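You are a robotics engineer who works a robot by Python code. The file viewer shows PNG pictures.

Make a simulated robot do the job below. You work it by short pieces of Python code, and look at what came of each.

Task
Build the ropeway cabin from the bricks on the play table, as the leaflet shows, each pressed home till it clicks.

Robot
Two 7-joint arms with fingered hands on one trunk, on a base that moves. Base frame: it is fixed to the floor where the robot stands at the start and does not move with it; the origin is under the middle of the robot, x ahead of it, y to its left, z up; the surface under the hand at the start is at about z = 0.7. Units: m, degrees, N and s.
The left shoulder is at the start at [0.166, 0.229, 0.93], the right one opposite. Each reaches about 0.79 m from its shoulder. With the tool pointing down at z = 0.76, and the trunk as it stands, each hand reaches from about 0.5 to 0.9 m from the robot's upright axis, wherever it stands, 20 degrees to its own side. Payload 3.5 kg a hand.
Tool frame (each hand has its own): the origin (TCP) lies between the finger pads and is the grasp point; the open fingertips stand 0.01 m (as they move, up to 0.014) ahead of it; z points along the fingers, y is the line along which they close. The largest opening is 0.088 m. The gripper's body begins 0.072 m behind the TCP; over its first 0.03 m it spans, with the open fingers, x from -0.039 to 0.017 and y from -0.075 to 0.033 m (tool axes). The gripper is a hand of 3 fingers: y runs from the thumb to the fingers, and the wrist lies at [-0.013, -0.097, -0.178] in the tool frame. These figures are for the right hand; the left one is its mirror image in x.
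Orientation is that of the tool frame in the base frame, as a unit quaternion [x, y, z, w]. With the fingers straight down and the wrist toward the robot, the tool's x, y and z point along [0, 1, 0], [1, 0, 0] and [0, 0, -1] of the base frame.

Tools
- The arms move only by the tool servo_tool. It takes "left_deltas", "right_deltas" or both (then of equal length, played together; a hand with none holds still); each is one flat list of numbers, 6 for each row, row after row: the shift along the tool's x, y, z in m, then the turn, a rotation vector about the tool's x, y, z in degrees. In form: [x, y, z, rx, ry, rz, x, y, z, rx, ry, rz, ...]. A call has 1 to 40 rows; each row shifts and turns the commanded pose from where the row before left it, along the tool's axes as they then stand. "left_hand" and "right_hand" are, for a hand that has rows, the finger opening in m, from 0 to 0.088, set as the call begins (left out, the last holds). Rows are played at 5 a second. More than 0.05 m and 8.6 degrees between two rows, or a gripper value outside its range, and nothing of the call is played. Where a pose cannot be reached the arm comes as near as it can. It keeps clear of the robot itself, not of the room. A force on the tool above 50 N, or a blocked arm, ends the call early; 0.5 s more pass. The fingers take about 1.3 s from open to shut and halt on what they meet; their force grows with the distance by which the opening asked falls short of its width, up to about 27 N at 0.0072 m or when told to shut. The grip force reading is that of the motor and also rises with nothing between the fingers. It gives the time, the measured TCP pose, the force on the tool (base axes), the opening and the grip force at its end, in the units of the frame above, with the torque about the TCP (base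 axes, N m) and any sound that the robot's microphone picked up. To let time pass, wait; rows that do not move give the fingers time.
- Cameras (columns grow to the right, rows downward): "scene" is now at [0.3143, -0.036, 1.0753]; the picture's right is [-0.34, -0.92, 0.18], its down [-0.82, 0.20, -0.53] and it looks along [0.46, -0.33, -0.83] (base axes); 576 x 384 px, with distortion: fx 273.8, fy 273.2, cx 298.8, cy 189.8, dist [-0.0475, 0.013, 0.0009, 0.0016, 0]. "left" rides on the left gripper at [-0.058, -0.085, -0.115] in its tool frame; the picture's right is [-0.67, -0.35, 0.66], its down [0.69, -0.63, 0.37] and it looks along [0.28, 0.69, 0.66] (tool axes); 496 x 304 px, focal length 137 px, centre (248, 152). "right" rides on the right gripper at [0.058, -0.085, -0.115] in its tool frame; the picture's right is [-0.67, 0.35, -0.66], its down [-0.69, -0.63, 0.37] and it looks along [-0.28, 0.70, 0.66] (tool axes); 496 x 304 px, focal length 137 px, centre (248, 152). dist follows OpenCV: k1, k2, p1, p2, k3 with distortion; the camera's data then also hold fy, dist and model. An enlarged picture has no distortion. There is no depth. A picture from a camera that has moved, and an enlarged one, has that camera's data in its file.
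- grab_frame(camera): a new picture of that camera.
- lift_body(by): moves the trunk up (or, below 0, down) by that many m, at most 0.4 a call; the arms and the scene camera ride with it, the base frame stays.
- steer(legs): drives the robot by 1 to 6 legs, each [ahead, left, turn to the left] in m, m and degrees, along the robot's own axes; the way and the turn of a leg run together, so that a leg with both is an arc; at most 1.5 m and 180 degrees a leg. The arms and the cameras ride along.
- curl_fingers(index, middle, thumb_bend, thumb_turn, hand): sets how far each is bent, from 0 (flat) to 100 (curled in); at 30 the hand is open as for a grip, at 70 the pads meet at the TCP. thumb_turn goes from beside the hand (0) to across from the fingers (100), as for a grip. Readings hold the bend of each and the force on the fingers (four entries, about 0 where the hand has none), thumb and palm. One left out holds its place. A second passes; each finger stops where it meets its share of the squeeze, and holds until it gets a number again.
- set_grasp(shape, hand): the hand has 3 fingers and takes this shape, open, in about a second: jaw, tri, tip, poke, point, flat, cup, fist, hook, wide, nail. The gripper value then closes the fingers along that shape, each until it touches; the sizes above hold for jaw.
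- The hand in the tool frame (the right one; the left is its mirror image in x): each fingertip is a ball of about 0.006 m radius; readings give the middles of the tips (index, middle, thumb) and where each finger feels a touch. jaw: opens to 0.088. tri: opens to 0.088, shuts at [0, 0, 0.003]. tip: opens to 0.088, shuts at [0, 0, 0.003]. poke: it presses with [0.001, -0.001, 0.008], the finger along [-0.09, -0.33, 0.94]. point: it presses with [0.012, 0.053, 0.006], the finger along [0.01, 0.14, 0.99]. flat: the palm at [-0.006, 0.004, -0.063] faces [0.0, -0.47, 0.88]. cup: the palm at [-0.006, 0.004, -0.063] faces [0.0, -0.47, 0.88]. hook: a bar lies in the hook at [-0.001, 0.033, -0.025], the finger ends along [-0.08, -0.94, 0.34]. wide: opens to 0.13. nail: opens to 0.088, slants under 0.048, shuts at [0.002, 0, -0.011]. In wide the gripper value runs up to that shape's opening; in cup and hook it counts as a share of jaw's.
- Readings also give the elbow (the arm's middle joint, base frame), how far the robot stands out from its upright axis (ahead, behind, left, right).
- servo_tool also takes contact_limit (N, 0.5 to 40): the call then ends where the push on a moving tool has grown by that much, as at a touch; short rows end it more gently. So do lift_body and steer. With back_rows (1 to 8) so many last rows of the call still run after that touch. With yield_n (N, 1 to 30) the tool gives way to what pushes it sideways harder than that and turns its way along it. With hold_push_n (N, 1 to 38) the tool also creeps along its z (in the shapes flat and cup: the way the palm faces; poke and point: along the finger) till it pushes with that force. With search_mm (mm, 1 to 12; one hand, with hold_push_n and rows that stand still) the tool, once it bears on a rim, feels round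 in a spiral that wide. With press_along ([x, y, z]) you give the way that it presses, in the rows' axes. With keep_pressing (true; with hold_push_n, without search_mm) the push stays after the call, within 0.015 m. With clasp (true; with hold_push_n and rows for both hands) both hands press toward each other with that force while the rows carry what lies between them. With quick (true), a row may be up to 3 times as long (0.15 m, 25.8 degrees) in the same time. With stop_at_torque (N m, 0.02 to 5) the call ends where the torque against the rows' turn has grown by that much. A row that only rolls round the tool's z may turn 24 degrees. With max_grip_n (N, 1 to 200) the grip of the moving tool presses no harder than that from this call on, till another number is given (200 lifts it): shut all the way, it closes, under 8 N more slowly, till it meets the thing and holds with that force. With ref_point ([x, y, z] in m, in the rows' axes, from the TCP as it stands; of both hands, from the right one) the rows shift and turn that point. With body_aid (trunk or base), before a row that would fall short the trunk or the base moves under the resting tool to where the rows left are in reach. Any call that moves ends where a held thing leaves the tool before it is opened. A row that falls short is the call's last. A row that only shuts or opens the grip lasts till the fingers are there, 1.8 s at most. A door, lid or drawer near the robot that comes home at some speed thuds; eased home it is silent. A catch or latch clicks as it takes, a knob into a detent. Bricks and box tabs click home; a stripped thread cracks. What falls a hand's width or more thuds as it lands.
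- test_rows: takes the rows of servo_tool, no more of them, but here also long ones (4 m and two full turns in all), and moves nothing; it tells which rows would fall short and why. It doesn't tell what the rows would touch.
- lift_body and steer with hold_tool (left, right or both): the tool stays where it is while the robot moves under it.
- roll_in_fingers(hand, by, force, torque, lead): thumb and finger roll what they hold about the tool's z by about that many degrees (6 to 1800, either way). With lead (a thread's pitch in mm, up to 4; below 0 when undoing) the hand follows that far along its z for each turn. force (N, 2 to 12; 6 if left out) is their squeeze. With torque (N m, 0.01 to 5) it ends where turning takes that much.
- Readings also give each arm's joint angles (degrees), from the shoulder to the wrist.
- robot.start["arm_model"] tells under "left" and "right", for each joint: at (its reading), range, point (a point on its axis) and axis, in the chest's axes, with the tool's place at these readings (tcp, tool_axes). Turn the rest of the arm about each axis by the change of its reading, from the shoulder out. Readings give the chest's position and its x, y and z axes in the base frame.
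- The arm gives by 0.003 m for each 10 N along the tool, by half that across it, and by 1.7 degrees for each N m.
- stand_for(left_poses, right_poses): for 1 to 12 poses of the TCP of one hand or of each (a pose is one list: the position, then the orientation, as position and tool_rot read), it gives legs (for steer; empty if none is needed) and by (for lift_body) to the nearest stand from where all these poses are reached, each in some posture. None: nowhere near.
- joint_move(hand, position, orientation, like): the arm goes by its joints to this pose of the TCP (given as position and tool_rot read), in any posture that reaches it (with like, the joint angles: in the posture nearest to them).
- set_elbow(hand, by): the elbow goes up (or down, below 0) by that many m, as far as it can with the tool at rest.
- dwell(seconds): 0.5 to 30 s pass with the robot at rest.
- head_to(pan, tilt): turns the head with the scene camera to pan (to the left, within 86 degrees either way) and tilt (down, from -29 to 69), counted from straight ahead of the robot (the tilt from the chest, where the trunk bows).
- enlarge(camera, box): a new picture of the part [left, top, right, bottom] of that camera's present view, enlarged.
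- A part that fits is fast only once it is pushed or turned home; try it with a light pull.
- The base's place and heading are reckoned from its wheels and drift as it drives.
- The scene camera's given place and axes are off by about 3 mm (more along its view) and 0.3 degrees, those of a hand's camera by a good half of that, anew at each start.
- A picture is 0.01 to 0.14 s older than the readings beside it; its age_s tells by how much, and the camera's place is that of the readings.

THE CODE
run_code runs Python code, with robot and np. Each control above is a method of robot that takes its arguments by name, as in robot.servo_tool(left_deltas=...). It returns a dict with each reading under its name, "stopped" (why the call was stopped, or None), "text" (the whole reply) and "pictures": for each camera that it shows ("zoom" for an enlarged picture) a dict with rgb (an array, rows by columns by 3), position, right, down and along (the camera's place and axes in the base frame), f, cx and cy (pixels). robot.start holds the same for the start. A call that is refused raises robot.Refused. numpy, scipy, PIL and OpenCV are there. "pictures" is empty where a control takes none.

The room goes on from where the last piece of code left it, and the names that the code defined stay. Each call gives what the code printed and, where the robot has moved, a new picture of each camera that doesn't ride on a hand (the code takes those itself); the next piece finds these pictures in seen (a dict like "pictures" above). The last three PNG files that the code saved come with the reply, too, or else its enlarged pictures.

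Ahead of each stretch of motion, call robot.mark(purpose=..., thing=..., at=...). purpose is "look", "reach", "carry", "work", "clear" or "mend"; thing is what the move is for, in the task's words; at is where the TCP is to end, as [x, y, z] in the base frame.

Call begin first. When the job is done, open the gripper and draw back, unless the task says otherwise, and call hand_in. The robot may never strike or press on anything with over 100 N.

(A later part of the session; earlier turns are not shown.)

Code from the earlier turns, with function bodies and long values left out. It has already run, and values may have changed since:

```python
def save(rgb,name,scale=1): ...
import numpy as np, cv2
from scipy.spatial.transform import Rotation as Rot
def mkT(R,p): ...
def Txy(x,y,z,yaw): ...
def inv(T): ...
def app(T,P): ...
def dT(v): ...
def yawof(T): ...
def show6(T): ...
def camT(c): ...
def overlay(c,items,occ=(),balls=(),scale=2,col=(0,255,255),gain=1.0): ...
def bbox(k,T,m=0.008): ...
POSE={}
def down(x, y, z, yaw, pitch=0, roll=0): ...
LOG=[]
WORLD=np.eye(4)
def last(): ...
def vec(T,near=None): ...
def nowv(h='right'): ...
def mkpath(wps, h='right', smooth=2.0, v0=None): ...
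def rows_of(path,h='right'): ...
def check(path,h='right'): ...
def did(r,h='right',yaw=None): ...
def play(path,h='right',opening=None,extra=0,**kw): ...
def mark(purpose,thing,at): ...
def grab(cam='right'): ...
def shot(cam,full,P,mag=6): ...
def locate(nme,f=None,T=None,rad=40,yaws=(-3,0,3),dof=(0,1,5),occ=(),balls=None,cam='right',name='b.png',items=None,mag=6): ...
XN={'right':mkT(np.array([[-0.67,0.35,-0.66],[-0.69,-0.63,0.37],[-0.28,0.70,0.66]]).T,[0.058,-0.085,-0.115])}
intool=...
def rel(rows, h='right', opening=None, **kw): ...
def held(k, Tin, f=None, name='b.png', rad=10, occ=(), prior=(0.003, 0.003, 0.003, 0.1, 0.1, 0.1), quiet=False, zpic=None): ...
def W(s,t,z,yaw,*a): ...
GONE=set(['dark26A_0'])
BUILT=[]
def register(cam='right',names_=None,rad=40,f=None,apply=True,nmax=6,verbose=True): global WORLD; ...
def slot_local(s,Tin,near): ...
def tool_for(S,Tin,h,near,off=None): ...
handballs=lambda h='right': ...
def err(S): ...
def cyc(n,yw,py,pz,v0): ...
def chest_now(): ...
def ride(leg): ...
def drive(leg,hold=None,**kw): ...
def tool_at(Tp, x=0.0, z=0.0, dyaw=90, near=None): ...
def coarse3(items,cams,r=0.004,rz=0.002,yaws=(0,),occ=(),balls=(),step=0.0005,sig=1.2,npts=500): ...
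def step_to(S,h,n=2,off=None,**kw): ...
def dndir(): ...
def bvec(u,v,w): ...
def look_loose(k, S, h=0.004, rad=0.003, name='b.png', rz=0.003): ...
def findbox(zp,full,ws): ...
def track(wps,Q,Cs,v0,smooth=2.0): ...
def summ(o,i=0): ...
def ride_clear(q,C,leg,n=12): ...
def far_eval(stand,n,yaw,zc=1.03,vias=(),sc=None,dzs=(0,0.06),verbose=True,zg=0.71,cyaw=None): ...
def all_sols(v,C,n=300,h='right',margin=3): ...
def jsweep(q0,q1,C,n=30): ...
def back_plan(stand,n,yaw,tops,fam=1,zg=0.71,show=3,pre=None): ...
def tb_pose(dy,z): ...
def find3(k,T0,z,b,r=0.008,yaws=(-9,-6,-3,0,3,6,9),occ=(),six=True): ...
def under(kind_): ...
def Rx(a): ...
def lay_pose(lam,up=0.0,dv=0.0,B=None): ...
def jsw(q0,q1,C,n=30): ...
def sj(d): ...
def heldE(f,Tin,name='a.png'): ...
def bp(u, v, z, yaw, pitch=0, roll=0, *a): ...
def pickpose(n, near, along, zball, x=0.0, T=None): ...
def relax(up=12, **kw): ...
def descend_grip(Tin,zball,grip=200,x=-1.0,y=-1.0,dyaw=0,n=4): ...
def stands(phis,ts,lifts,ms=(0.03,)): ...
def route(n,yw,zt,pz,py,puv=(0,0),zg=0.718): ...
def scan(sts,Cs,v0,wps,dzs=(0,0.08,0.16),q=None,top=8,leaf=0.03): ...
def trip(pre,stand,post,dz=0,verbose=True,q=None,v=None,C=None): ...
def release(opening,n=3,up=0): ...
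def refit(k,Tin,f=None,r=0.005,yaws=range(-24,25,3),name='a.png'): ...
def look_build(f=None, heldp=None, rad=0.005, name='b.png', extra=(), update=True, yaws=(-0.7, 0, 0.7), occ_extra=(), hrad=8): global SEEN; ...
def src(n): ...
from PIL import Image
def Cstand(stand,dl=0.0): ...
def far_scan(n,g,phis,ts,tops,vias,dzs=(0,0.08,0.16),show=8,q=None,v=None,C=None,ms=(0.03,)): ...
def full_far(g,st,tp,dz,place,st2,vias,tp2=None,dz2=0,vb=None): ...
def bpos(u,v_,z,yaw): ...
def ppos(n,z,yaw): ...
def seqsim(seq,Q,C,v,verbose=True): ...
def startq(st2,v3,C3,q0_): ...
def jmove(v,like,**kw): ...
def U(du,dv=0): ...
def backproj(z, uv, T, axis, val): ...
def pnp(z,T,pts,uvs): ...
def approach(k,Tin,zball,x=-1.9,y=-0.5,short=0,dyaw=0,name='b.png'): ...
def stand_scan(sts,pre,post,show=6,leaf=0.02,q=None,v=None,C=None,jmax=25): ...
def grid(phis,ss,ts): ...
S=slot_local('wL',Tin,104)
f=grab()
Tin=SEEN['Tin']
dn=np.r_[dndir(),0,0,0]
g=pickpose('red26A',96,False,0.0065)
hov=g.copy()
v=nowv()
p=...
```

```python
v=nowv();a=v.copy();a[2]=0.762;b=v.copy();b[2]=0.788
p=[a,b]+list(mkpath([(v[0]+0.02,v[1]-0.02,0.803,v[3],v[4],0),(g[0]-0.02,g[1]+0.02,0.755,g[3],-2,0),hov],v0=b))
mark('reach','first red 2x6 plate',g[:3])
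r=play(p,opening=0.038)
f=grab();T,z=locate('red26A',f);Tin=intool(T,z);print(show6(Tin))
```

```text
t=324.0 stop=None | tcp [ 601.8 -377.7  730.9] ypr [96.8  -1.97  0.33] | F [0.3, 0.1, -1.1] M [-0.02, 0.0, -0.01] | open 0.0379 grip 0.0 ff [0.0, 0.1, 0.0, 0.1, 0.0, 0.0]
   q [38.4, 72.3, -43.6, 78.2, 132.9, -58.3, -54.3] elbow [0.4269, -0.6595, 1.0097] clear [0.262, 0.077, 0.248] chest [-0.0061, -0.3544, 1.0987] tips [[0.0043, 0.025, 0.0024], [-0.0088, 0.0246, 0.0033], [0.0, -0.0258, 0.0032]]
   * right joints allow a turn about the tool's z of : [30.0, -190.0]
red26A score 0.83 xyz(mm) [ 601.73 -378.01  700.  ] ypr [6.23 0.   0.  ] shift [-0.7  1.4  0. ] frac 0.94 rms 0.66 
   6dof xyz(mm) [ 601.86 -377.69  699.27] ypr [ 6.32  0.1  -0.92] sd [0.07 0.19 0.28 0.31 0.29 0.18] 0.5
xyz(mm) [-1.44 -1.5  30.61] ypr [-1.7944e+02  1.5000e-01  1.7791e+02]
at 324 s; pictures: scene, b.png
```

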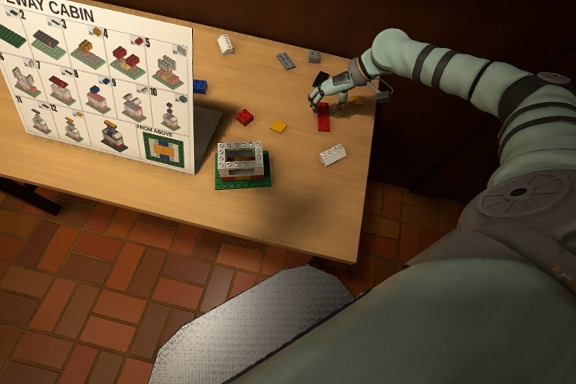

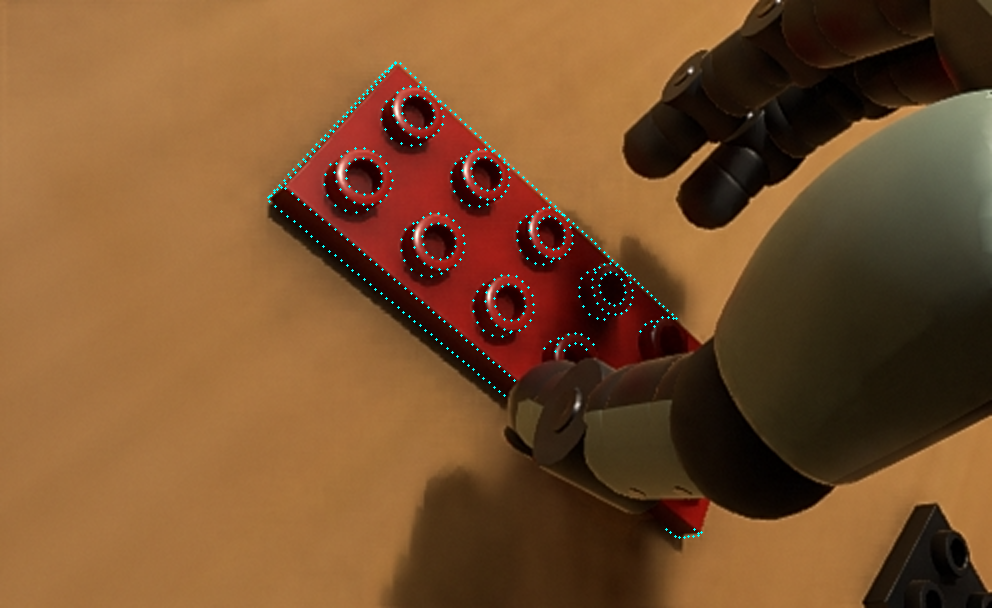

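```python
for i in (5,7,9,11,12,18,19,20,21,26,27,28,33,48,49,51,52,56,57,62,63,64):
    L=LOG[i];tp=np.array(L['right_fingertips'])*1000;tc=L.get('right_touch') or [None]*3
    R=Rot.from_quat(L['right_tool_rot']).as_matrix()
    print(i,L['right_shape'],'Fz %.1f'%L['right_ft_force'][2],'tilt',np.degrees(R[2,:2]).round(1),[None if c is None else ((np.array(c)*1000-t).round(1).tolist()) for c,t in zip(tc,tp)],np.array(L['right_finger forces'],float)[[0,1,4]],L['right_bend'])
```

```text
5 wide Fz 0.2 tilt [-0.1 -0.2] [None, [3.7, 4.1, 5.5], None] [0.1 0.5 0.1] [24.0, 24.0, 0.0, 100.0]
7 wide Fz 4.5 tilt [-0.1  0.2] [None, [0.7, 2.0, 5.2], None] [0.1 3.7 0. ] [29.0, 30.0, 6.0, 98.0]
9 wide Fz 7.8 tilt [0.1 1. ] [[0.0, -2.5, 3.6], [-0.7, -2.7, 2.3], [-0.7, 4.4, 2.8]] [4.8 3.  6.2] [30.0, 29.0, 36.0, 97.0]
11 wide Fz 0.1 tilt [-4.6  0.7] [None, [3.6, 2.3, 6.0], None] [0.1 0.6 0. ] [24.0, 26.0, 4.0, 99.0]
12 wide Fz 5.0 tilt [-4.6  0.9] [[-0.3, -3.7, -0.3], [1.8, -1.1, 3.1], [-0.6, 4.3, 0.8]] [4.7 2.2 6.3] [29.0, 29.0, 24.0, 97.0]
18 nail Fz 0.7 tilt [0.1 0.1] [[2.7, -1.8, 7.3], None, None] [0.5 0.  0.1] [58.0, 93.0, 38.0, 100.0]
19 nail Fz 3.3 tilt [0.  0.1] [[-0.3, -2.5, 2.4], None, [-1.8, 2.9, 2.5]] [8.6 0.  8.3] [70.0, 100.0, 50.0, 100.0]
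20 nail Fz 0.0 tilt [ 0.1 -0.1] [[-2.7, -3.4, 1.3], None, [-3.0, 3.1, 4.6]] [5.8 0.  5.8] [70.0, 100.0, 50.0, 100.0]
21 nail Fz 0.6 tilt [ 0.1 -0. ] [[-2.4, -3.9, 1.3], None, [-2.7, 5.1, 5.6]] [6.3 0.1 6.4] [70.0, 100.0, 50.0, 100.0]
26 jaw Fz -0.1 tilt [9.3 5. ] [None, None, None] [0.1 0.  0. ] [50.0, 50.0, 51.0, 100.0]
27 jaw Fz 1.5 tilt [9.4 5.1] [[-0.5, -2.6, 1.0], [0.3, -4.2, -0.3], [-0.9, 3.3, -0.7]] [7.2 2.2 7.5] [58.0, 58.0, 57.0, 100.0]
28 jaw Fz -0.9 tilt [9.3 5. ] [[0.2, -3.2, -0.3], [-0.6, -4.3, 0.1], [-0.2, 2.4, 1.1]] [ 7.8  3.7 11.5] [58.0, 58.0, 57.0, 100.0]
33 jaw Fz -0.8 tilt [1.1 1.5] [[-0.8, -2.8, 0.4], [-0.3, -3.8, 0.6], [0.8, 5.4, -0.2]] [ 7.8  3.7 11.5] [59.0, 59.0, 57.0, 100.0]
48 jaw Fz 1.1 tilt [0.3 0. ] [None, [1.4, -0.7, 6.5], [3.1, -3.2, 8.7]] [0.  1.  0.6] [53.0, 53.0, 53.0, 100.0]
49 jaw Fz 3.0 tilt [0.3 0. ] [[0.9, -4.8, 0.2], [0.2, -4.4, 0.5], [-0.2, 4.3, 1.4]] [3.7 2.2 6.8] [58.0, 59.0, 57.0, 100.0]
51 jaw Fz 1.3 tilt [0.2 0.1] [[4.4, 1.2, 7.4], None, None] [0.3 0.  0.1] [53.0, 53.0, 53.0, 100.0]
52 jaw Fz 1.1 tilt [0.3 0. ] [[0.4, -4.7, 0.4], [-0.8, -5.2, 0.8], [-0.5, 4.0, 2.1]] [1.3 0.7 2.4] [58.0, 57.0, 56.0, 100.0]
56 nail Fz -0.6 tilt [0.1 0.1] [None, None, None] [0.1 0.  0. ] [58.0, 93.0, 38.0, 100.0]
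57 nail Fz 3.9 tilt [0.1 0.1] [[-0.2, -3.3, 1.4], None, [0.4, 4.2, 2.4]] [8.4 0.  6.5] [70.0, 99.0, 50.0, 100.0]
62 nail Fz -0.1 tilt [ 0.1 -0.2] [None, None, None] [0.  0.  0.1] [59.0, 93.0, 38.0, 100.0]
63 nail Fz 2.8 tilt [ 0.1 -0.2] [[1.3, -3.8, 1.6], None, [0.1, 3.5, -0.2]] [6.5 0.1 5.8] [70.0, 98.0, 48.0, 100.0]
64 nail Fz 0.8 tilt [-0.3 -0. ] [[-1.1, -3.8, 2.9], None, [-2.4, 3.6, 6.5]] [4.2 0.  5.2] [70.0, 98.0, 49.0, 100.0]
at 324 s; pictures: none, as the robot has not moved
```

```python
POSE['red26A']=T
C,q=chest_now();Pb=POSE['black'];print(show6(Pb))
ped=Pb@Txy(-0.008,0,0,0)
yb=yawof(Pb)-180+90
print(ped[:3,3],yb)
o,p_=track([(g[0],g[1],0.70,96.2),(ped[0,3],ped[1,3],0.715,yb)],q[None],C[None],nowv());print(summ(o))
r=did(robot.set_grasp(shape='nail',hand='right'),'right')
```

```text
xyz(mm) [ 736.25 -363.49  700.  ] ypr [163.84   0.     0.  ]
[ 0.74393457 -0.36571176  0.7       ] 73.84070387129668
err 0.001 leaf 0.266 self 0.210 wall 0.052 mar 31 j4 -2 jump 17 q [ 65.  46. -45.  12. 133. -69. -61.] elbow z 0.99
t=324.9 stop=None | tcp [ 601.6 -377.5  731. ] ypr [96.8  -1.85  0.23] | F [0.2, -0.2, 0.1] M [0.02, -0.03, -0.01] | open 0.0766 grip 0.1 ff [0.0, 0.0, 0.0, 0.0, 0.0, 0.0]
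   q [38.4, 72.4, -43.7, 78.4, 132.7, -58.1, -54.1] elbow [0.4269, -0.6595, 1.0097] clear [0.262, 0.077, 0.248] chest [-0.0061, -0.3544, 1.0987] tips [[-0.0001, 0.0474, 0.002], [-0.0077, -0.0037, -0.0358], [-0.0002, -0.0498, 0.0012]]
at 325 s; pictures: scene
```

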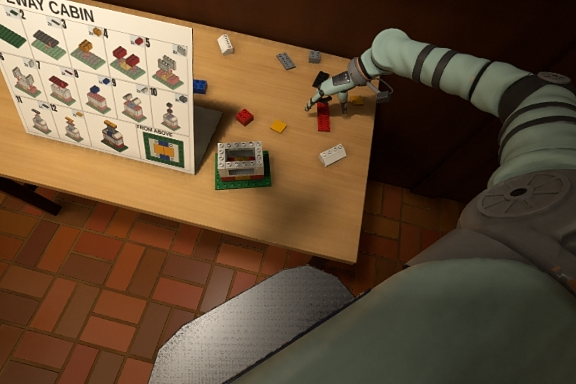

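```python
ped=Pb@Txy(0.008,0,0,0);print(ped[:3,3])
for yy in (73.8,):
    p=mkpath([(g[0],g[1],0.725,96.2),(ped[0,3],ped[1,3],0.725,yy),(ped[0,3],ped[1,3],0.708,yy)]);check(p)
    o,p_=track([(g[0],g[1],0.725,96.2),(ped[0,3],ped[1,3],0.725,yy),(ped[0,3],ped[1,3],0.708,yy)],q[None],C[None],nowv());print(summ(o))
```

```text
[ 0.7285667  -0.36125882  0.7       ]
sim: rows 6 ikerr 0.0002 leaf 0.265@0 table/wall 0.054 self 0.220 jointmargin 31(j4) q_end [ 57.  53. -47.  33. 130. -61. -52.] elbow [ 0.454 -0.536  0.981]
test: every row is in reach
err 0.001 leaf 0.265 self 0.221 wall 0.054 mar 32 j4 19 jump 13 q [ 57.  53. -47.  33. 130. -61. -52.] elbow z 0.98
at 325 s; pictures: scene
```

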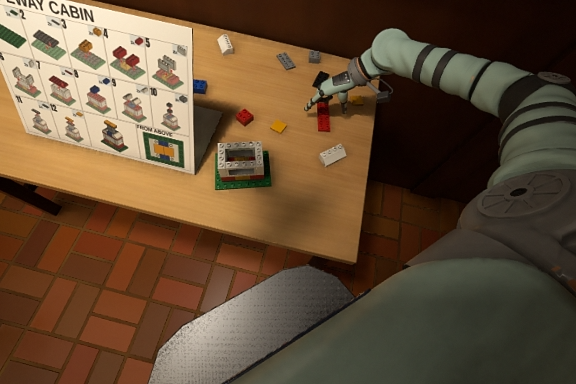

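```python
P=POSE['red26A'];yw=yawof(P)+90
tw=down(P[0,3],P[1,3],0.711,yw);tw[:3,3]-=tw[:3,:3]@[0.0005,-0.0015,0]
Tc=inv(WORLD)@camT(f)@inv(XN['right']);tv=vec(tw,yw);tv[:3]+=nowv()[:3]-Tc[:3,3]
v=nowv();p=[v+(tv-v)*k for k in (0.15,0.45,0.8,1.0)]
r=play(p,opening=0.042)
f=grab();T,z=locate('red26A',f,rad=15);Tin=intool(T,z);print(show6(Tin))
```

```text
t=326.5 stop=None | tcp [ 602.8 -376.5  712.2] ypr [ 9.6e+01  1.0e-02 -1.1e-01] | F [-0.5, 0.3, -0.5] M [0.0, -0.01, -0.01] | open 0.0405 grip 0.0 ff [0.0, 0.0, 0.0, 0.0, 0.1, 0.0]
   q [39.2, 70.0, -45.3, 76.2, 129.1, -56.8, -53.4] elbow [0.4309, -0.6493, 0.9989] clear [0.267, 0.058, 0.245] chest [-0.0062, -0.3544, 1.0988] tips [[0.0012, 0.0256, -0.0105], [-0.0076, -0.0033, -0.0402], [0.0, -0.0275, -0.0098]]
   * right joints allow a turn about the tool's z of : [30.0, -190.0]
red26A score 0.89 xyz(mm) [ 602.59 -377.17  700.  ] ypr [6.24 0.   0.  ] shift [0.9 0.8 0. ] frac 0.95 rms 0.58 
   6dof xyz(mm) [ 602.52 -377.67  700.47] ypr [ 6.19 -0.04 -0.9 ] sd [0.07 0.2  0.27 0.3  0.3  0.2 ] 0.54
xyz(mm) [ 1.28 -1.25 12.15] ypr [179.75  -0.25 179.86]
at 326 s; pictures: scene, b.png
```

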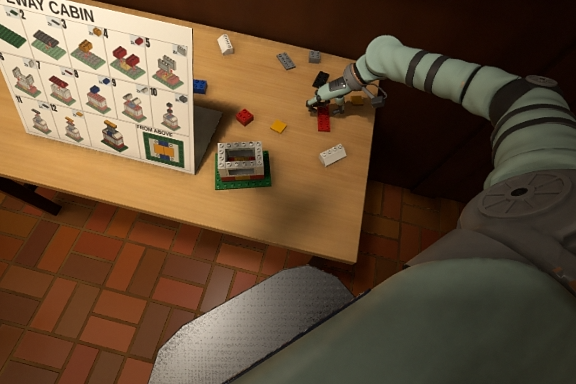

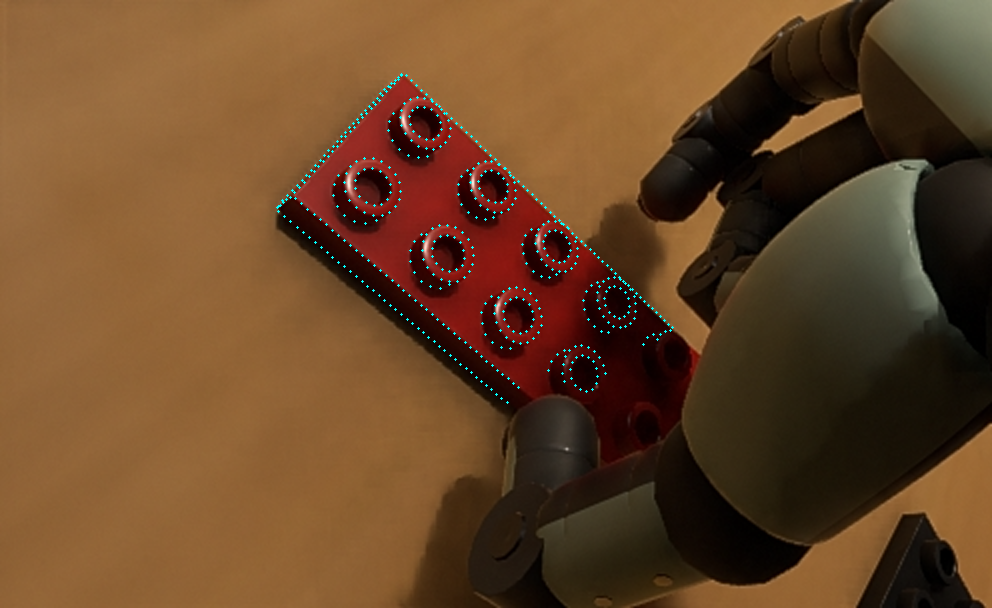

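```python
def nail_down(Tin,x=0.7,y=-1.3):
    dz=Tin[2,3]*1000+3.7
    r=rel([((Tin[0,3]*1000-x)*.6,(Tin[1,3]*1000-y)*.6,(dz-3)*.6),((Tin[0,3]*1000-x)*.4,(Tin[1,3]*1000-y)*.4,(dz-3)*.4)])
    r=rel([(0,0,1.5)]*4,contact_limit=1.2)
    return r
r=nail_down(Tin)
```

```text
t=327.3 stop=None | tcp [ 603.7 -376.4  697.5] ypr [ 9.6e+01  1.0e-02 -1.1e-01] | F [0.3, 0.4, 0.5] M [-0.03, 0.0, 0.03] | open 0.0419 grip 0.0 ff [0.0, 0.0, 0.1, 0.0, 0.0, 0.0]
   q [39.9, 69.3, -47.4, 74.6, 130.1, -55.3, -55.7] elbow [0.4256, -0.6461, 0.9932] clear [0.272, 0.044, 0.244] chest [-0.0056, -0.3532, 1.0976] tips [[0.0018, 0.027, -0.0114], [-0.0068, -0.0033, -0.0391], [0.0005, -0.0281, -0.0109]]
   * right joints allow a turn about the tool's z of : [30.0, -190.0]
t=328.4 stop=stopped in row 3 (right hand): the force on the tool changed by as much as was asked; the commanded pose now lies on the row's line, as far along as the tool got | tcp [ 603.9 -376.6  695.5] ypr [ 9.6e+01  1.0e-02 -1.1e-01] | F [-0.4, -1.0, 0.3] M [0.0, -0.01, -0.01] | open 0.0419 grip 0.1 ff [0.2, 0.0, 0.0, 0.1, 0.0, 0.0]
   q [39.7, 69.0, -47.2, 74.4, 130.1, -55.3, -56.0] elbow [0.429, -0.6436, 0.9938] clear [0.273, 0.042, 0.243] chest [-0.0058, -0.3534, 1.0976] tips [[0.0007, 0.0263, -0.0111], [-0.0068, -0.0033, -0.0391], [0.0005, -0.0281, -0.0109]]
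   * right_touch : [[0.0042, 0.0239, -0.0034], None, None]
   * right joints allow a turn about the tool's z of : [30.0, -190.0]
   * stopped in row 3 (right hand) : the force on the tool changed by as much as was asked; the commanded pose now lies on the row's line, as far along as the tool got
at 328 s; pictures: scene
```

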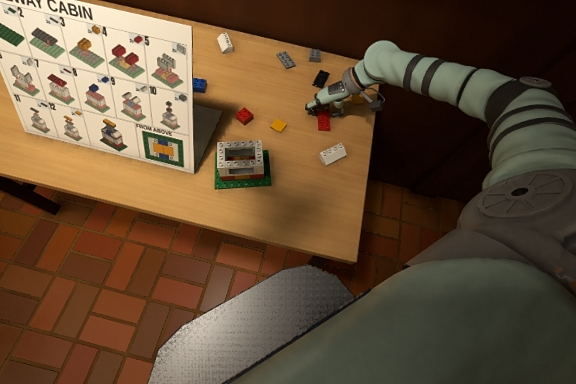

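```python
def hop_path(P,Pt,net,lift=0.030,n=4):
    # tool waypoints that take the part from pose P to Pt (flat), ending net higher
    v=nowv();dy=(yawof(Pt)-yawof(P)+180)%360-180
    T1=Txy(Pt[0,3],Pt[1,3],0,yawof(Pt))@inv(Txy(P[0,3],P[1,3],0,yawof(P)))@down(*v);e=vec(T1,v[3]+dy)
    out=[v+np.array([0,0,0.010,0,0,0])]
    ks=np.r_[0.06,np.linspace(0.06,0.94,n)[1:],1.0];zs=[0.024]+[lift]*(len(ks)-3)+[0.5*(lift+net)+0.003,net+0.003]
    for k,z_ in zip(ks,zs):
        w=v+(e-v)*k;w[2]=v[2]+z_;out.append(w)
    w=e.copy();w[2]=v[2]+net;out.append(w)
    return out
POSE['red26A']=T;pedR=ped@Txy(0,0,0,180)
hp=hop_path(T,pedR,0.0135);print(np.round(hp,3));R_hop=rows_of(hp,'right');print(np.round(np.array(R_hop).reshape(-1,6),3))
```

```text
[[ 6.0400e-01 -3.7700e-01  7.0600e-01  9.5996e+01  7.0000e-03 -1.1400e-01]
 [ 6.1100e-01 -3.7600e-01  7.2000e-01  9.4652e+01  7.0000e-03 -1.1400e-01]
 [ 6.4800e-01 -3.7100e-01  7.2600e-01  8.8082e+01  7.0000e-03 -1.1400e-01]
 [ 6.8500e-01 -3.6700e-01  7.2600e-01  8.1512e+01  7.0000e-03 -1.1400e-01]
 [ 7.2200e-01 -3.6200e-01  7.2000e-01  7.4942e+01  7.0000e-03 -1.1400e-01]
 [ 7.3000e-01 -3.6100e-01  7.1200e-01  7.3598e+01  7.0000e-03 -1.1400e-01]
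 [ 7.3000e-01 -3.6100e-01  7.0900e-01  7.3598e+01  7.0000e-03 -1.1400e-01]]
[[-0.000e+00 -0.000e+00 -1.000e-02 -0.000e+00 -0.000e+00 -0.000e+00]
 [-8.000e-03  0.000e+00 -1.400e-02  3.000e-03  0.000e+00  1.344e+00]
 [-3.700e-02  1.000e-03 -6.000e-03  1.300e-02  1.000e-03  6.570e+00]
 [-3.700e-02  6.000e-03  0.000e+00  1.300e-02  1.000e-03  6.570e+00]
 [-3.600e-02  1.000e-02  5.000e-03  1.300e-02  1.000e-03  6.570e+00]
 [-7.000e-03  3.000e-03  8.000e-03  3.000e-03  0.000e+00  1.344e+00]
 [ 0.000e+00  0.000e+00  3.000e-03  0.000e+00  0.000e+00  0.000e+00]]
at 328 s; pictures: none, as the robot has not moved
```

```python
r=rel([(0,0,0)]*3,opening=0.0,max_grip_n=4,hold_push_n=3)
ff=last()['right_finger forces']
if ff[0]>2 and ff[4]>2 and 0.022<last()['right_opening']<0.031:
    mark('carry','first red 2x6 plate',hp[-1][:3])
    R2=np.array(R_hop).reshape(-1,6).copy();R2[0,2]-=0.001
    r=did(robot.servo_tool(right_deltas=[float(x) for x in R2.ravel()]),'right')
f=grab();Image.fromarray(f['rgb']).resize((992,608),Image.BICUBIC).save('a.png')
```

```text
t=330.4 stop=None | tcp [ 603.2 -375.6  695.7] ypr [ 9.6e+01  1.0e-02 -2.3e-01] | F [-0.7, -0.5, 3.2] M [-0.01, 0.01, 0.03] | open 0.0277 grip 3.3 ff [6.2, 0.0, 0.0, 0.1, 4.5, 0.0]
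   q [39.6, 68.9, -47.2, 74.2, 130.0, -55.3, -56.1] elbow [0.4312, -0.6462, 0.9935] clear [0.271, 0.042, 0.243] chest [-0.0055, -0.3532, 1.0973] tips [[0.001, 0.0179, -0.0111], [-0.007, -0.0032, -0.0457], [0.0008, -0.0218, -0.0109]]
   * left_mean force : [0.19, 0.1, -0.25]
   * right_mean force : [-0.36, -0.19, 4.1]
   * right_touch : [[0.0027, 0.0157, -0.0081], None, [0.0009, -0.0166, -0.0112]]
   * right joints allow a turn about the tool's z of : [30.0, -190.0]
t=332.2 stop=None | tcp [ 728.7 -361.6  709.9] ypr [73.47 -0.21  0.15] | F [-0.8, -0.1, 3.4] M [0.0, -0.02, -0.01] | open 0.0257 grip 4.0 ff [6.4, 0.0, 0.0, 0.1, 6.9, 0.0]
   q [57.4, 53.2, -46.1, 33.0, 129.5, -61.8, -51.7] elbow [0.4586, -0.5386, 0.9864] clear [0.322, 0.056, 0.221] chest [-0.0074, -0.3535, 1.0972] tips [[0.0018, 0.0176, -0.0098], [-0.007, -0.0032, -0.0457], [0.0015, -0.0209, -0.0112]]
   * right_touch : [[-0.001, 0.0141, -0.0055], None, [-0.0004, -0.0174, -0.0049]]
   * right joints allow a turn about the tool's z of : [20.0, 0.0]
at 332 s; pictures: scene, a.png
```

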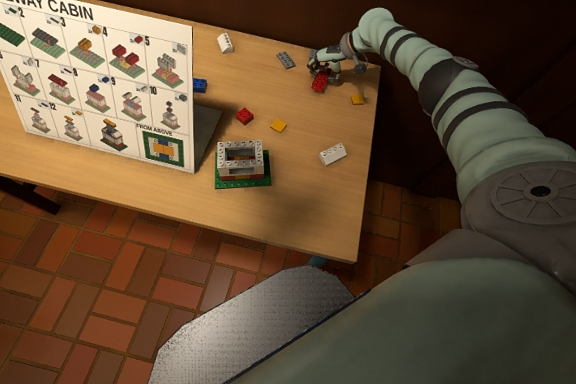

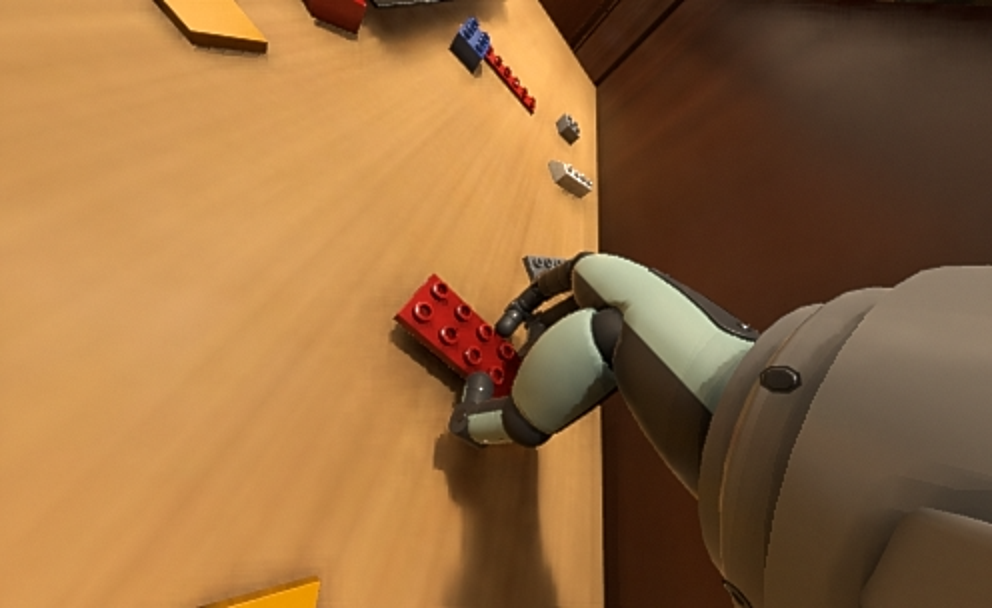

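```python
r=rel([(0,0,-1),(0,0,0),(0,0,0),(0,0,-14),(0,0,-20)],opening=0.044)
f=grab();T0=pedR@Txy(0,0,0.0104,0)
z=shot('right',f,bbox('p26',T0,0.012));b=handballs()
T=find3('p26',T0,z,b,r=0.006,yaws=(-4,-2,0,2,4))
save(overlay(z,[('p26',T)],(),b,gain=1.4)['rgb'],'b.png')
```

```text
t=334.2 stop=None | tcp [ 730.4 -360.9  744.1] ypr [ 7.347e+01 -1.100e-01  2.000e-02] | F [0.3, 0.1, 0.7] M [-0.03, -0.01, -0.01] | open 0.0438 grip 0.0 ff [0.0, 0.0, 0.0, 0.0, 0.2, 0.0]
   q [56.8, 59.2, -46.8, 43.5, 127.6, -61.6, -43.8] elbow [0.4613, -0.5688, 1.0017] clear [0.32, 0.09, 0.23] chest [-0.0047, -0.3534, 1.097] tips [[0.0013, 0.0286, -0.0099], [-0.007, -0.0025, -0.041], [0.0001, -0.0288, -0.0111]]
   * right joints allow a turn about the tool's z of : [30.0, -10.0]
p26 sc 1.10 xyz(mm) [ 727.64 -362.32  710.4 ] ypr [-16.12   0.     0.  ] frac 0.92 rms 0.55
    6dof xyz(mm) [ 727.69 -362.47  710.56] ypr [-16.41  -0.64  -0.36] rms 0.54
at 334 s; pictures: scene, b.png
```

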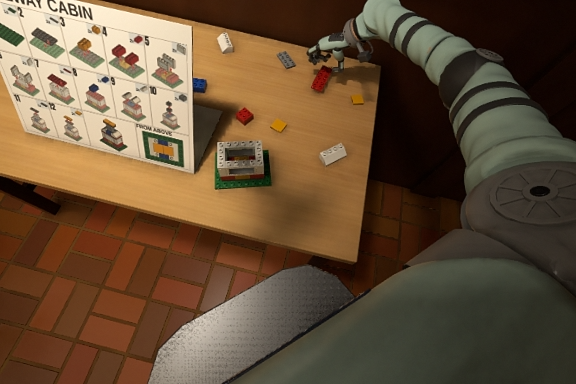

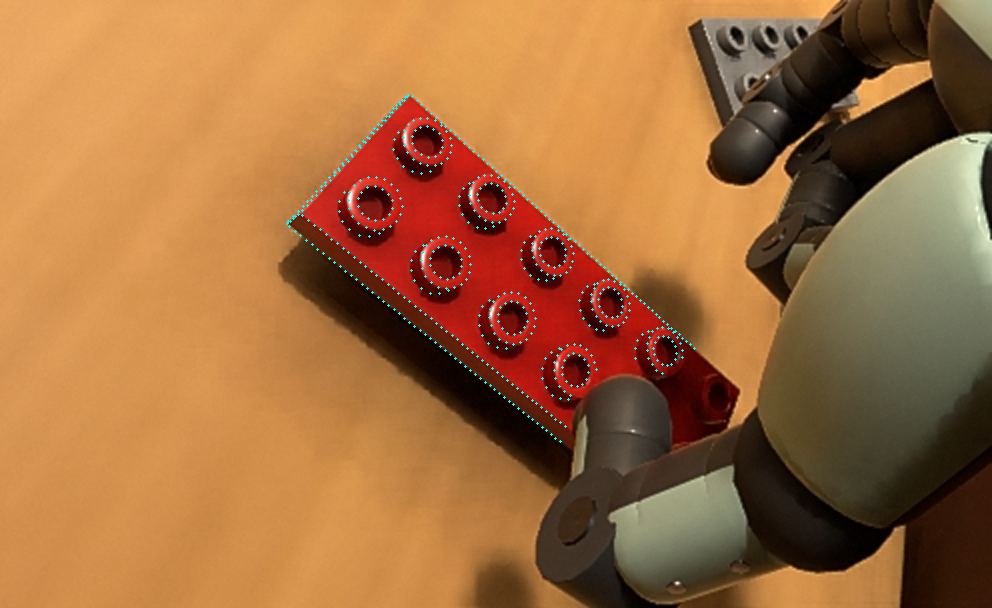

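```python
POSE['red26A']=T;Tin=intool(T,z);print(show6(Tin))
mark('reach','first red 2x6 plate',app(T,[0,0,0.0066]))
r=did(robot.set_grasp(shape='jaw',hand='right'),'right')
d=np.array([Tin[0,3]*1000+1.0,Tin[1,3]*1000+0.7,Tin[2,3]*1000-3.6-3-3.5,0,0,0])
r=rel([d*[0.5,0.5,0.15,0,0,0],d*[0.5,0.5,0.35,0,0,0],d*[0,0,0.35,0,0,0],d*[0,0,0.15,0,0,0]],opening=0.042)
Tin=inv(dT(np.r_[d[:3]/1000,0,0,0]))@Tin
Tin,z=held('p26',Tin);print((app(inv(Tin),np.array(last()['right_fingertips']))*1000).round(1))
```

```text
xyz(mm) [ 1.26 -1.72 34.68] ypr [ 1.7966e+02 -3.0000e-02  1.7990e+02]
t=335.1 stop=None | tcp [ 730.3 -360.7  743.9] ypr [ 7.347e+01 -1.100e-01  2.000e-02] | F [1.1, 0.2, -0.2] M [-0.02, 0.04, -0.02] | open 0.0839 grip 0.0 ff [0.0, 0.1, 0.1, 0.1, 0.0, 0.1]
   q [56.8, 59.2, -46.7, 43.5, 127.7, -61.6, -43.8] elbow [0.4613, -0.5688, 1.0017] clear [0.32, 0.09, 0.23] chest [-0.0047, -0.3534, 1.097] tips [[0.0047, 0.048, 0.0027], [-0.0085, 0.0419, 0.0038], [0.0009, -0.0498, 0.0019]]
t=336.4 stop=None | tcp [ 725.7 -361.6  719.5] ypr [73.47 -0.1   0.13] | F [-0.4, -0.5, -0.5] M [0.02, 0.0, -0.03] | open 0.0445 grip 0.6 ff [0.0, 0.1, 0.1, 0.0, 0.0, 0.0]
   q [55.6, 56.2, -45.6, 39.8, 127.4, -60.5, -47.6] elbow [0.4541, -0.5571, 0.9863] clear [0.322, 0.066, 0.226] chest [-0.0047, -0.3534, 1.097] tips [[0.0054, 0.026, 0.0028], [-0.0091, 0.0268, 0.0037], [-0.0002, -0.0302, 0.0037]]
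   * right joints allow a turn about the tool's z of : [20.0, -10.0]
held p26 xyz(mm) [-2.13 -0.12  8.81] ypr [179.96   0.5  179.77] sd [0.13 0.15 0.25 0.29 0.31 0.19] frac 0.93 rms 0.5
[[ -7.5  26.1   6.2]
 [  7.   26.9   5.2]
 [ -1.9 -30.1   5. ]]
at 336 s; pictures: scene, b.png
```

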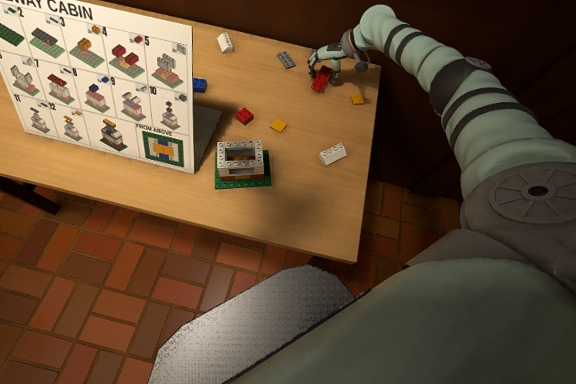

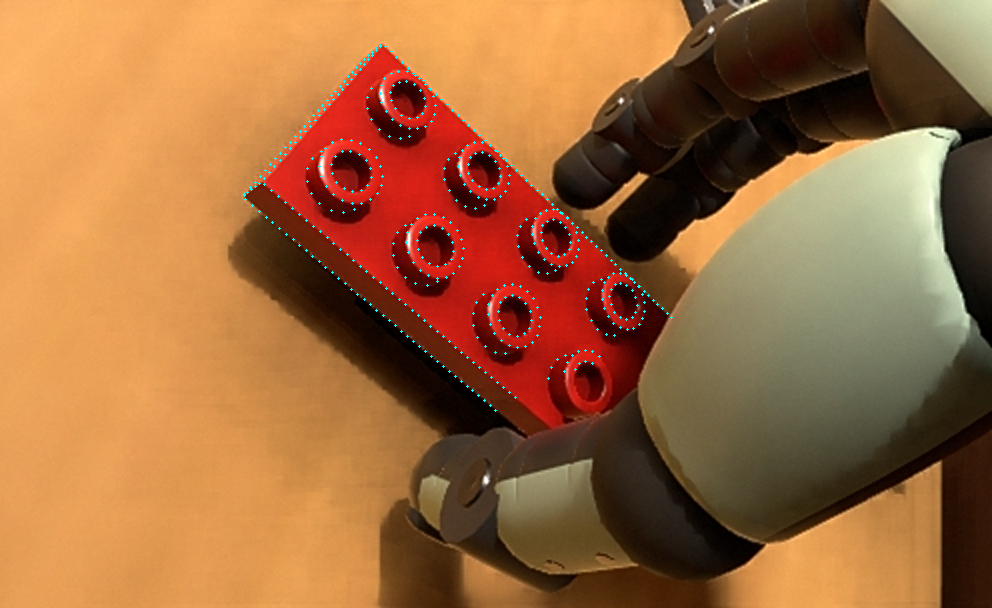

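```python
r=rel([(-0.8,0.8,2.3),(0,0,0)])
r=rel([(0,0,0)]*5,opening=0.0,max_grip_n=10)
Tin=mkT(np.eye(3),[0.0008,-0.0008,-0.0023])@Tin
Tin,z=held('p26',Tin);print((app(inv(Tin),np.array(last()['right_fingertips']))*1000).round(1))
```

```text
t=337.2 stop=None | tcp [ 727.4 -360.1  717.8] ypr [73.47 -0.1   0.13] | F [0.3, -0.1, 0.1] M [0.01, -0.02, 0.03] | open 0.0416 grip 0.0 ff [0.1, 0.0, 0.1, 0.0, 0.0, 0.0]
   q [56.0, 55.5, -45.5, 38.5, 127.5, -60.8, -48.2] elbow [0.4563, -0.5514, 0.985] clear [0.321, 0.064, 0.225] chest [-0.0047, -0.3533, 1.097] tips [[0.0054, 0.0261, 0.0029], [-0.0091, 0.0268, 0.0037], [0.0001, -0.0277, 0.0026]]
   * right joints allow a turn about the tool's z of : [20.0, 0.0]
t=338.7 stop=None | tcp [ 727.3 -360.1  717.7] ypr [ 7.347e+01 -1.100e-01  2.000e-02] | F [-0.1, -0.5, 0.1] M [0.03, 0.02, 0.03] | open 0.0259 grip 10.6 ff [5.8, 3.7, 0.0, 0.0, 9.4, 0.1]
   q [56.0, 55.5, -45.5, 38.5, 127.5, -60.8, -48.2] elbow [0.4563, -0.5514, 0.985] clear [0.321, 0.064, 0.225] chest [-0.0047, -0.3533, 1.097] tips [[0.0038, 0.0186, 0.0028], [-0.0103, 0.0181, 0.003], [0.0001, -0.0207, 0.0022]]
   * left_mean force : [0.24, 0.05, 0.07]
   * right_mean force : [-0.2, -0.05, 0.06]
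   * right_touch : [[0.0053, 0.0145, 0.0032], [-0.0089, 0.0137, 0.0027], [-0.0001, -0.0177, 0.0016]]
   * right joints allow a turn about the tool's z of : [20.0, 0.0]
held p26 xyz(mm) [-1.7  -1.57  6.79] ypr [-178.15    1.44  179.39] sd [0.12 0.15 0.24 0.3  0.32 0.18] frac 0.95 rms 0.54
[[ -6.   19.9   4.4]
 [  8.1  19.9   3.8]
 [ -1.1 -19.2   4.4]]
at 339 s; pictures: scene, b.png
```

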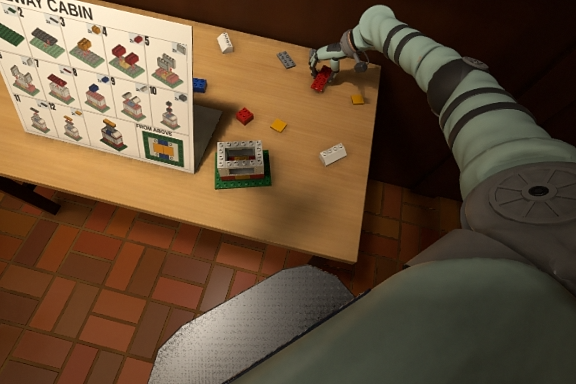

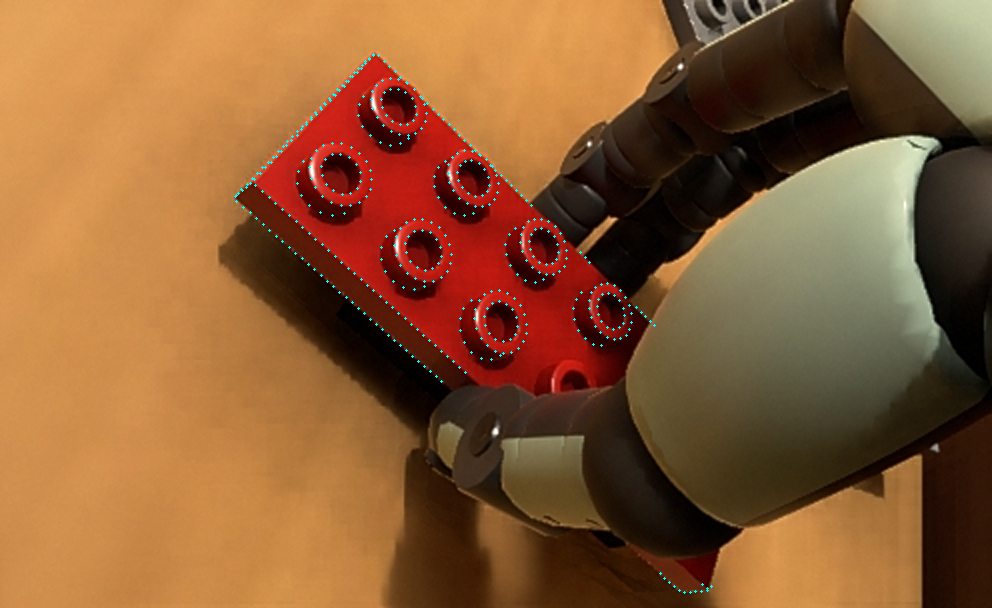

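```python
GONE.add('red26A') if isinstance(GONE,set) else GONE.append('red26A')
Y=yawof(POSE['base'])+90;v=nowv()
S=slot_local('pN',Tin,Y);tgt=tool_for(S,Tin,0.016,Y);print(tgt)
post=[bpos(40,-10,103,Y+10),tuple(tgt),bpos(0,-16,78,Y)]
pre=[(v[0],v[1],0.76,v[3]),W(0.42,0.22,0.805,58)]
res=stand_scan(grid((20,25,30),(-0.38,-0.41,-0.44),(0.2,0.24,0.28,0.32)),pre,post,leaf=0.025,jmax=30,show=8)
```

```text
[ 0.39411933 -0.19891846  0.7932468  15.6135263  -0.66053659  1.42238301]
pre err 0.001 leaf 0.219 self 0.228 wall 0.075 mar 37 j4 28 jump 20 q [ 62.  75. -61.  83.  99. -44.  11.] elbow z 1.06
36 ok of 36
  0.06 (20, -0.38, 0.2) [ -0.03   0.15 -22.26] [0.219 0.151 0.047] [0.319 0.063 0.805] 
      err 0.000 leaf 0.069 self 0.205 wall 0.124 mar 58 j4 29 jump 17 q [ 69.  45. -71. 112.  59. -97. 114.] elbow z 0.99
  0.06 (20, -0.44, 0.2) [ -0.08   0.19 -22.26] [0.219 0.151 0.047] [0.259 0.063 0.805] 
      err 0.000 leaf 0.069 self 0.206 wall 0.124 mar 68 j4 41 jump 16 q [ 71.  45. -70. 100.  59. -85. 102.] elbow z 1.00
  0.059 (20, -0.41, 0.2) [ -0.05   0.17 -22.26] [0.219 0.151 0.047] [0.289 0.063 0.805] 
      err 0.000 leaf 0.069 self 0.206 wall 0.124 mar 64 j4 35 jump 17 q [ 70.  45. -71. 106.  59. -91. 108.] elbow z 1.00
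  0.059 (20, -0.38, 0.24) [ -0.     0.19 -22.26] [0.219 0.151 0.047] [0.319 0.103 0.805] 
      err 0.000 leaf 0.069 self 0.217 wall 0.124 mar 60 j4 24 jump 18 q [ 65.  52. -70. 118.  58. -94. 112.] elbow z 0.99
  0.059 (25, -0.38, 0.2) [ -0.02   0.15 -17.26] [0.219 0.151 0.047] [0.328 0.124 0.805] 
      err 0.000 leaf 0.069 self 0.217 wall 0.124 mar 54 j4 24 jump 20 q [ 66.  51. -70. 117.  60. -98. 118.] elbow z 0.99
  0.059 (20, -0.44, 0.24) [ -0.06   0.22 -22.26] [0.219 0.151 0.047] [0.259 0.103 0.805] 
      err 0.000 leaf 0.069 self 0.218 wall 0.124 mar 69 j4 36 jump 18 q [ 68.  52. -69. 106.  58. -83. 101.] elbow z 1.01
  0.058 (20, -0.41, 0.24) [ -0.03   0.2  -22.26] [0.219 0.151 0.047] [0.289 0.103 0.805] 
      err 0.000 leaf 0.069 self 0.218 wall 0.124 mar 65 j4 30 jump 19 q [ 67.  52. -70. 112.  58. -88. 107.] elbow z 1.00
  0.058 (20, -0.41, 0.28) [-1.000e-02  2.400e-01 -2.226e+01] [0.219 0.151 0.047] [0.289 0.143 0.805] 
      err 0.000 leaf 0.069 self 0.229 wall 0.124 mar 68 j4 26 jump 19 q [ 63.  59. -68. 117.  57. -85. 104.] elbow z 1.01
at 339 s; pictures: none, as the robot has not moved
```

```python
mark('carry','first red 2x6 plate',tgt[:3])
p=mkpath(pre);r=play(p)
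Tin,z=held('p26',Tin,name=None);print((app(inv(Tin),np.array(last()['right_fingertips']))*1000).round(1))
T_=trip(None,(25,-0.40,0.24),post)
```

```text
t=340.3 stop=None | tcp [ 668.9 -306.1  805.5] ypr [58.02 -0.08  0.14] | F [0.2, -0.6, 0.1] M [0.0, -0.03, -0.01] | open 0.0260 grip 10.2 ff [5.5, 3.7, 0.0, 0.1, 9.3, 0.0]
   q [63.6, 75.7, -64.6, 83.5, 99.0, -42.3, 10.8] elbow [0.4606, -0.6128, 1.0695] clear [0.22, 0.152, 0.246] chest [-0.0069, -0.3535, 1.0964] tips [[0.0038, 0.0186, 0.0028], [-0.0103, 0.0181, 0.003], [0.0001, -0.0207, 0.0022]]
   * right_touch : [[0.0051, 0.0148, 0.003], [-0.0094, 0.0136, 0.0027], [-0.0003, -0.0173, 0.0011]]
   * right joints allow a turn about the tool's z of : [120.0, -70.0]
held p26 xyz(mm) [-1.87 -1.42  6.9 ] ypr [-178.21    1.87  179.7 ] sd [0.14 0.11 0.21 0.29 0.33 0.17] frac 0.95 rms 0.5
[[ -6.2  19.8   4.4]
 [  7.9  19.8   3.7]
 [ -1.2 -19.4   4.6]]
(25, -0.4, 0.24) [-1.3000e-02  1.9900e-01 -1.7258e+01] 
   
  ride [0.218 0.152 0.047] to [0.307 0.163 0.806] 41.0 
  post err 0.000 leaf 0.069 self 0.229 wall 0.124 mar 58 j4 23 jump 22 q [ 65.  60. -71. 119.  58. -90. 114.] elbow z 1.01 [ True]
at 340 s; pictures: scene, 1132_zoom.png
```

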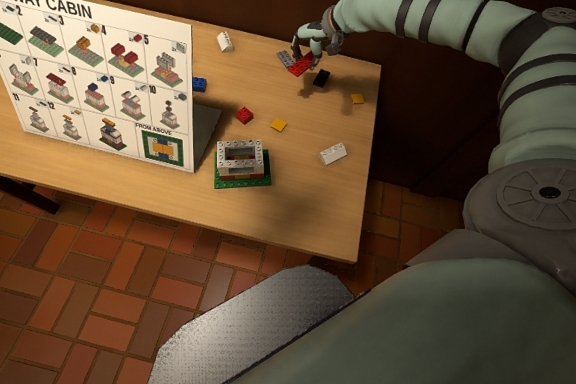

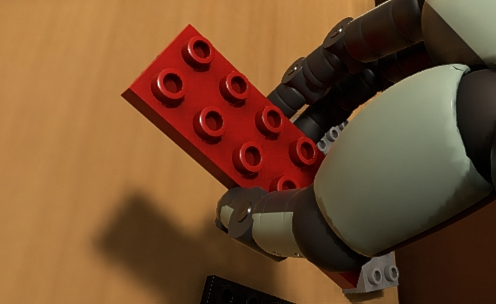

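```python
r=drive(T_['leg']);f=grab();register(f=f,names_=['red22','tileA','slopeA','blue','grey24','slopeB'])
S=slot_local('pN',Tin,Y);tgt=tool_for(S,Tin,0.017,Y)
p=mkpath([bpos(40,0,103,Y+10),tgt]);check(p);r=play(p)
f=grab();look_build(f,heldp=('p26',Tin),rad=0.007,hrad=3);Tin=SEEN['Tin'];err(S)
print((app(inv(Tin),np.array(last()['right_fingertips']))*1000).round(1))
```

```text
t=342.3 stop=None | tcp [ 550.9 -343.7  805.6] ypr [41.15  0.06 -0.15] | F [-0.3, -0.5, 0.0] M [0.02, -0.02, -0.05] | open 0.0256 grip 10.5 ff [5.5, 3.9, 0.1, 0.0, 9.4, 0.0]
   q [63.6, 75.7, -64.7, 83.7, 98.5, -42.3, 11.1] elbow [0.2633, -0.5795, 1.0697] clear [0.212, 0.152, 0.246] chest [-0.1078, -0.1914, 1.0972] tips [[0.0038, 0.0186, 0.0028], [-0.0103, 0.0181, 0.003], [0.0001, -0.0207, 0.0022]]
   * right_touch : [[0.0045, 0.014, 0.0024], [-0.0094, 0.0136, 0.0027], [-0.0002, -0.0169, 0.0024]]
   stand [25.258 -0.399  0.243]
reg [('slopeA', 1.08, 0.99, [-1.2, 1.9], 0.07), ('tileA', 1.09, 0.81, [-1.7, 0.8], -0.03), ('red22', 1.07, 0.95, [-1.5, 1.2], 0.66), ('blue', 0.9, 0.93, [-2.2, 0.6], -0.04), ('slopeB', 0.84, 0.91, [-3.1, 1.1], 0.06)]
shift mm [-1.8  1. ] yaw 0.1 resid 1.1
sim: rows 7 ikerr 0.0002 leaf 0.068@6 table/wall 0.140 self 0.233 jointmargin 23(j4) q_end [ 65.  63. -69. 121.  59. -87. 111.] elbow [ 0.286 -0.524  1.025]
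test: every row is in reach
t=344.9 stop=None | tcp [ 395.8 -200.   794.4] ypr [15.88 -0.53  1.97] | F [0.4, 0.7, -0.6] M [0.01, -0.01, -0.02] | open 0.0256 grip 9.5 ff [5.5, 3.8, 0.0, 0.0, 9.3, 0.0]
   q [62.7, 62.1, -66.5, 121.3, 57.7, -87.6, 109.6] elbow [0.2839, -0.5325, 1.0183] clear [0.069, 0.14, 0.232] chest [-0.1071, -0.1922, 1.096] tips [[0.0038, 0.0186, 0.0028], [-0.0103, 0.0181, 0.003], [0.0001, -0.0207, 0.0022]]
   * right_touch : [[0.0044, 0.0153, 0.0027], [-0.0103, 0.014, 0.0029], [-0.0004, -0.0171, 0.0026]]
   * right joints allow a turn about the tool's z of : [40.0, -50.0]
held p26 xyz(mm) [-1.94 -1.87  6.74] ypr [-179.17    1.71  179.33] sd [0.18 0.05 0.24 0.29 0.36 0.18] frac 0.95 rms 0.56
build score 1.09 xyz(mm) [ 407.43 -196.44  701.31] ypr [-7.732e+01 -1.100e-01 -4.000e-02] moved [-1.2  0.5  1.3] sd [0.07 0.04 0.11 0.05 0.05 0.03] frac 0.94 rms 0.63
off slot: u 1.59 v 1.53 up 16.00 mm | tilt about u -0.05 about v 0.31 yaw 2.23 deg
[[ -5.9  20.3   4.4]
 [  8.2  20.    3.7]
 [ -1.6 -18.9   4.4]]
at 345 s; pictures: scene, b.png
```

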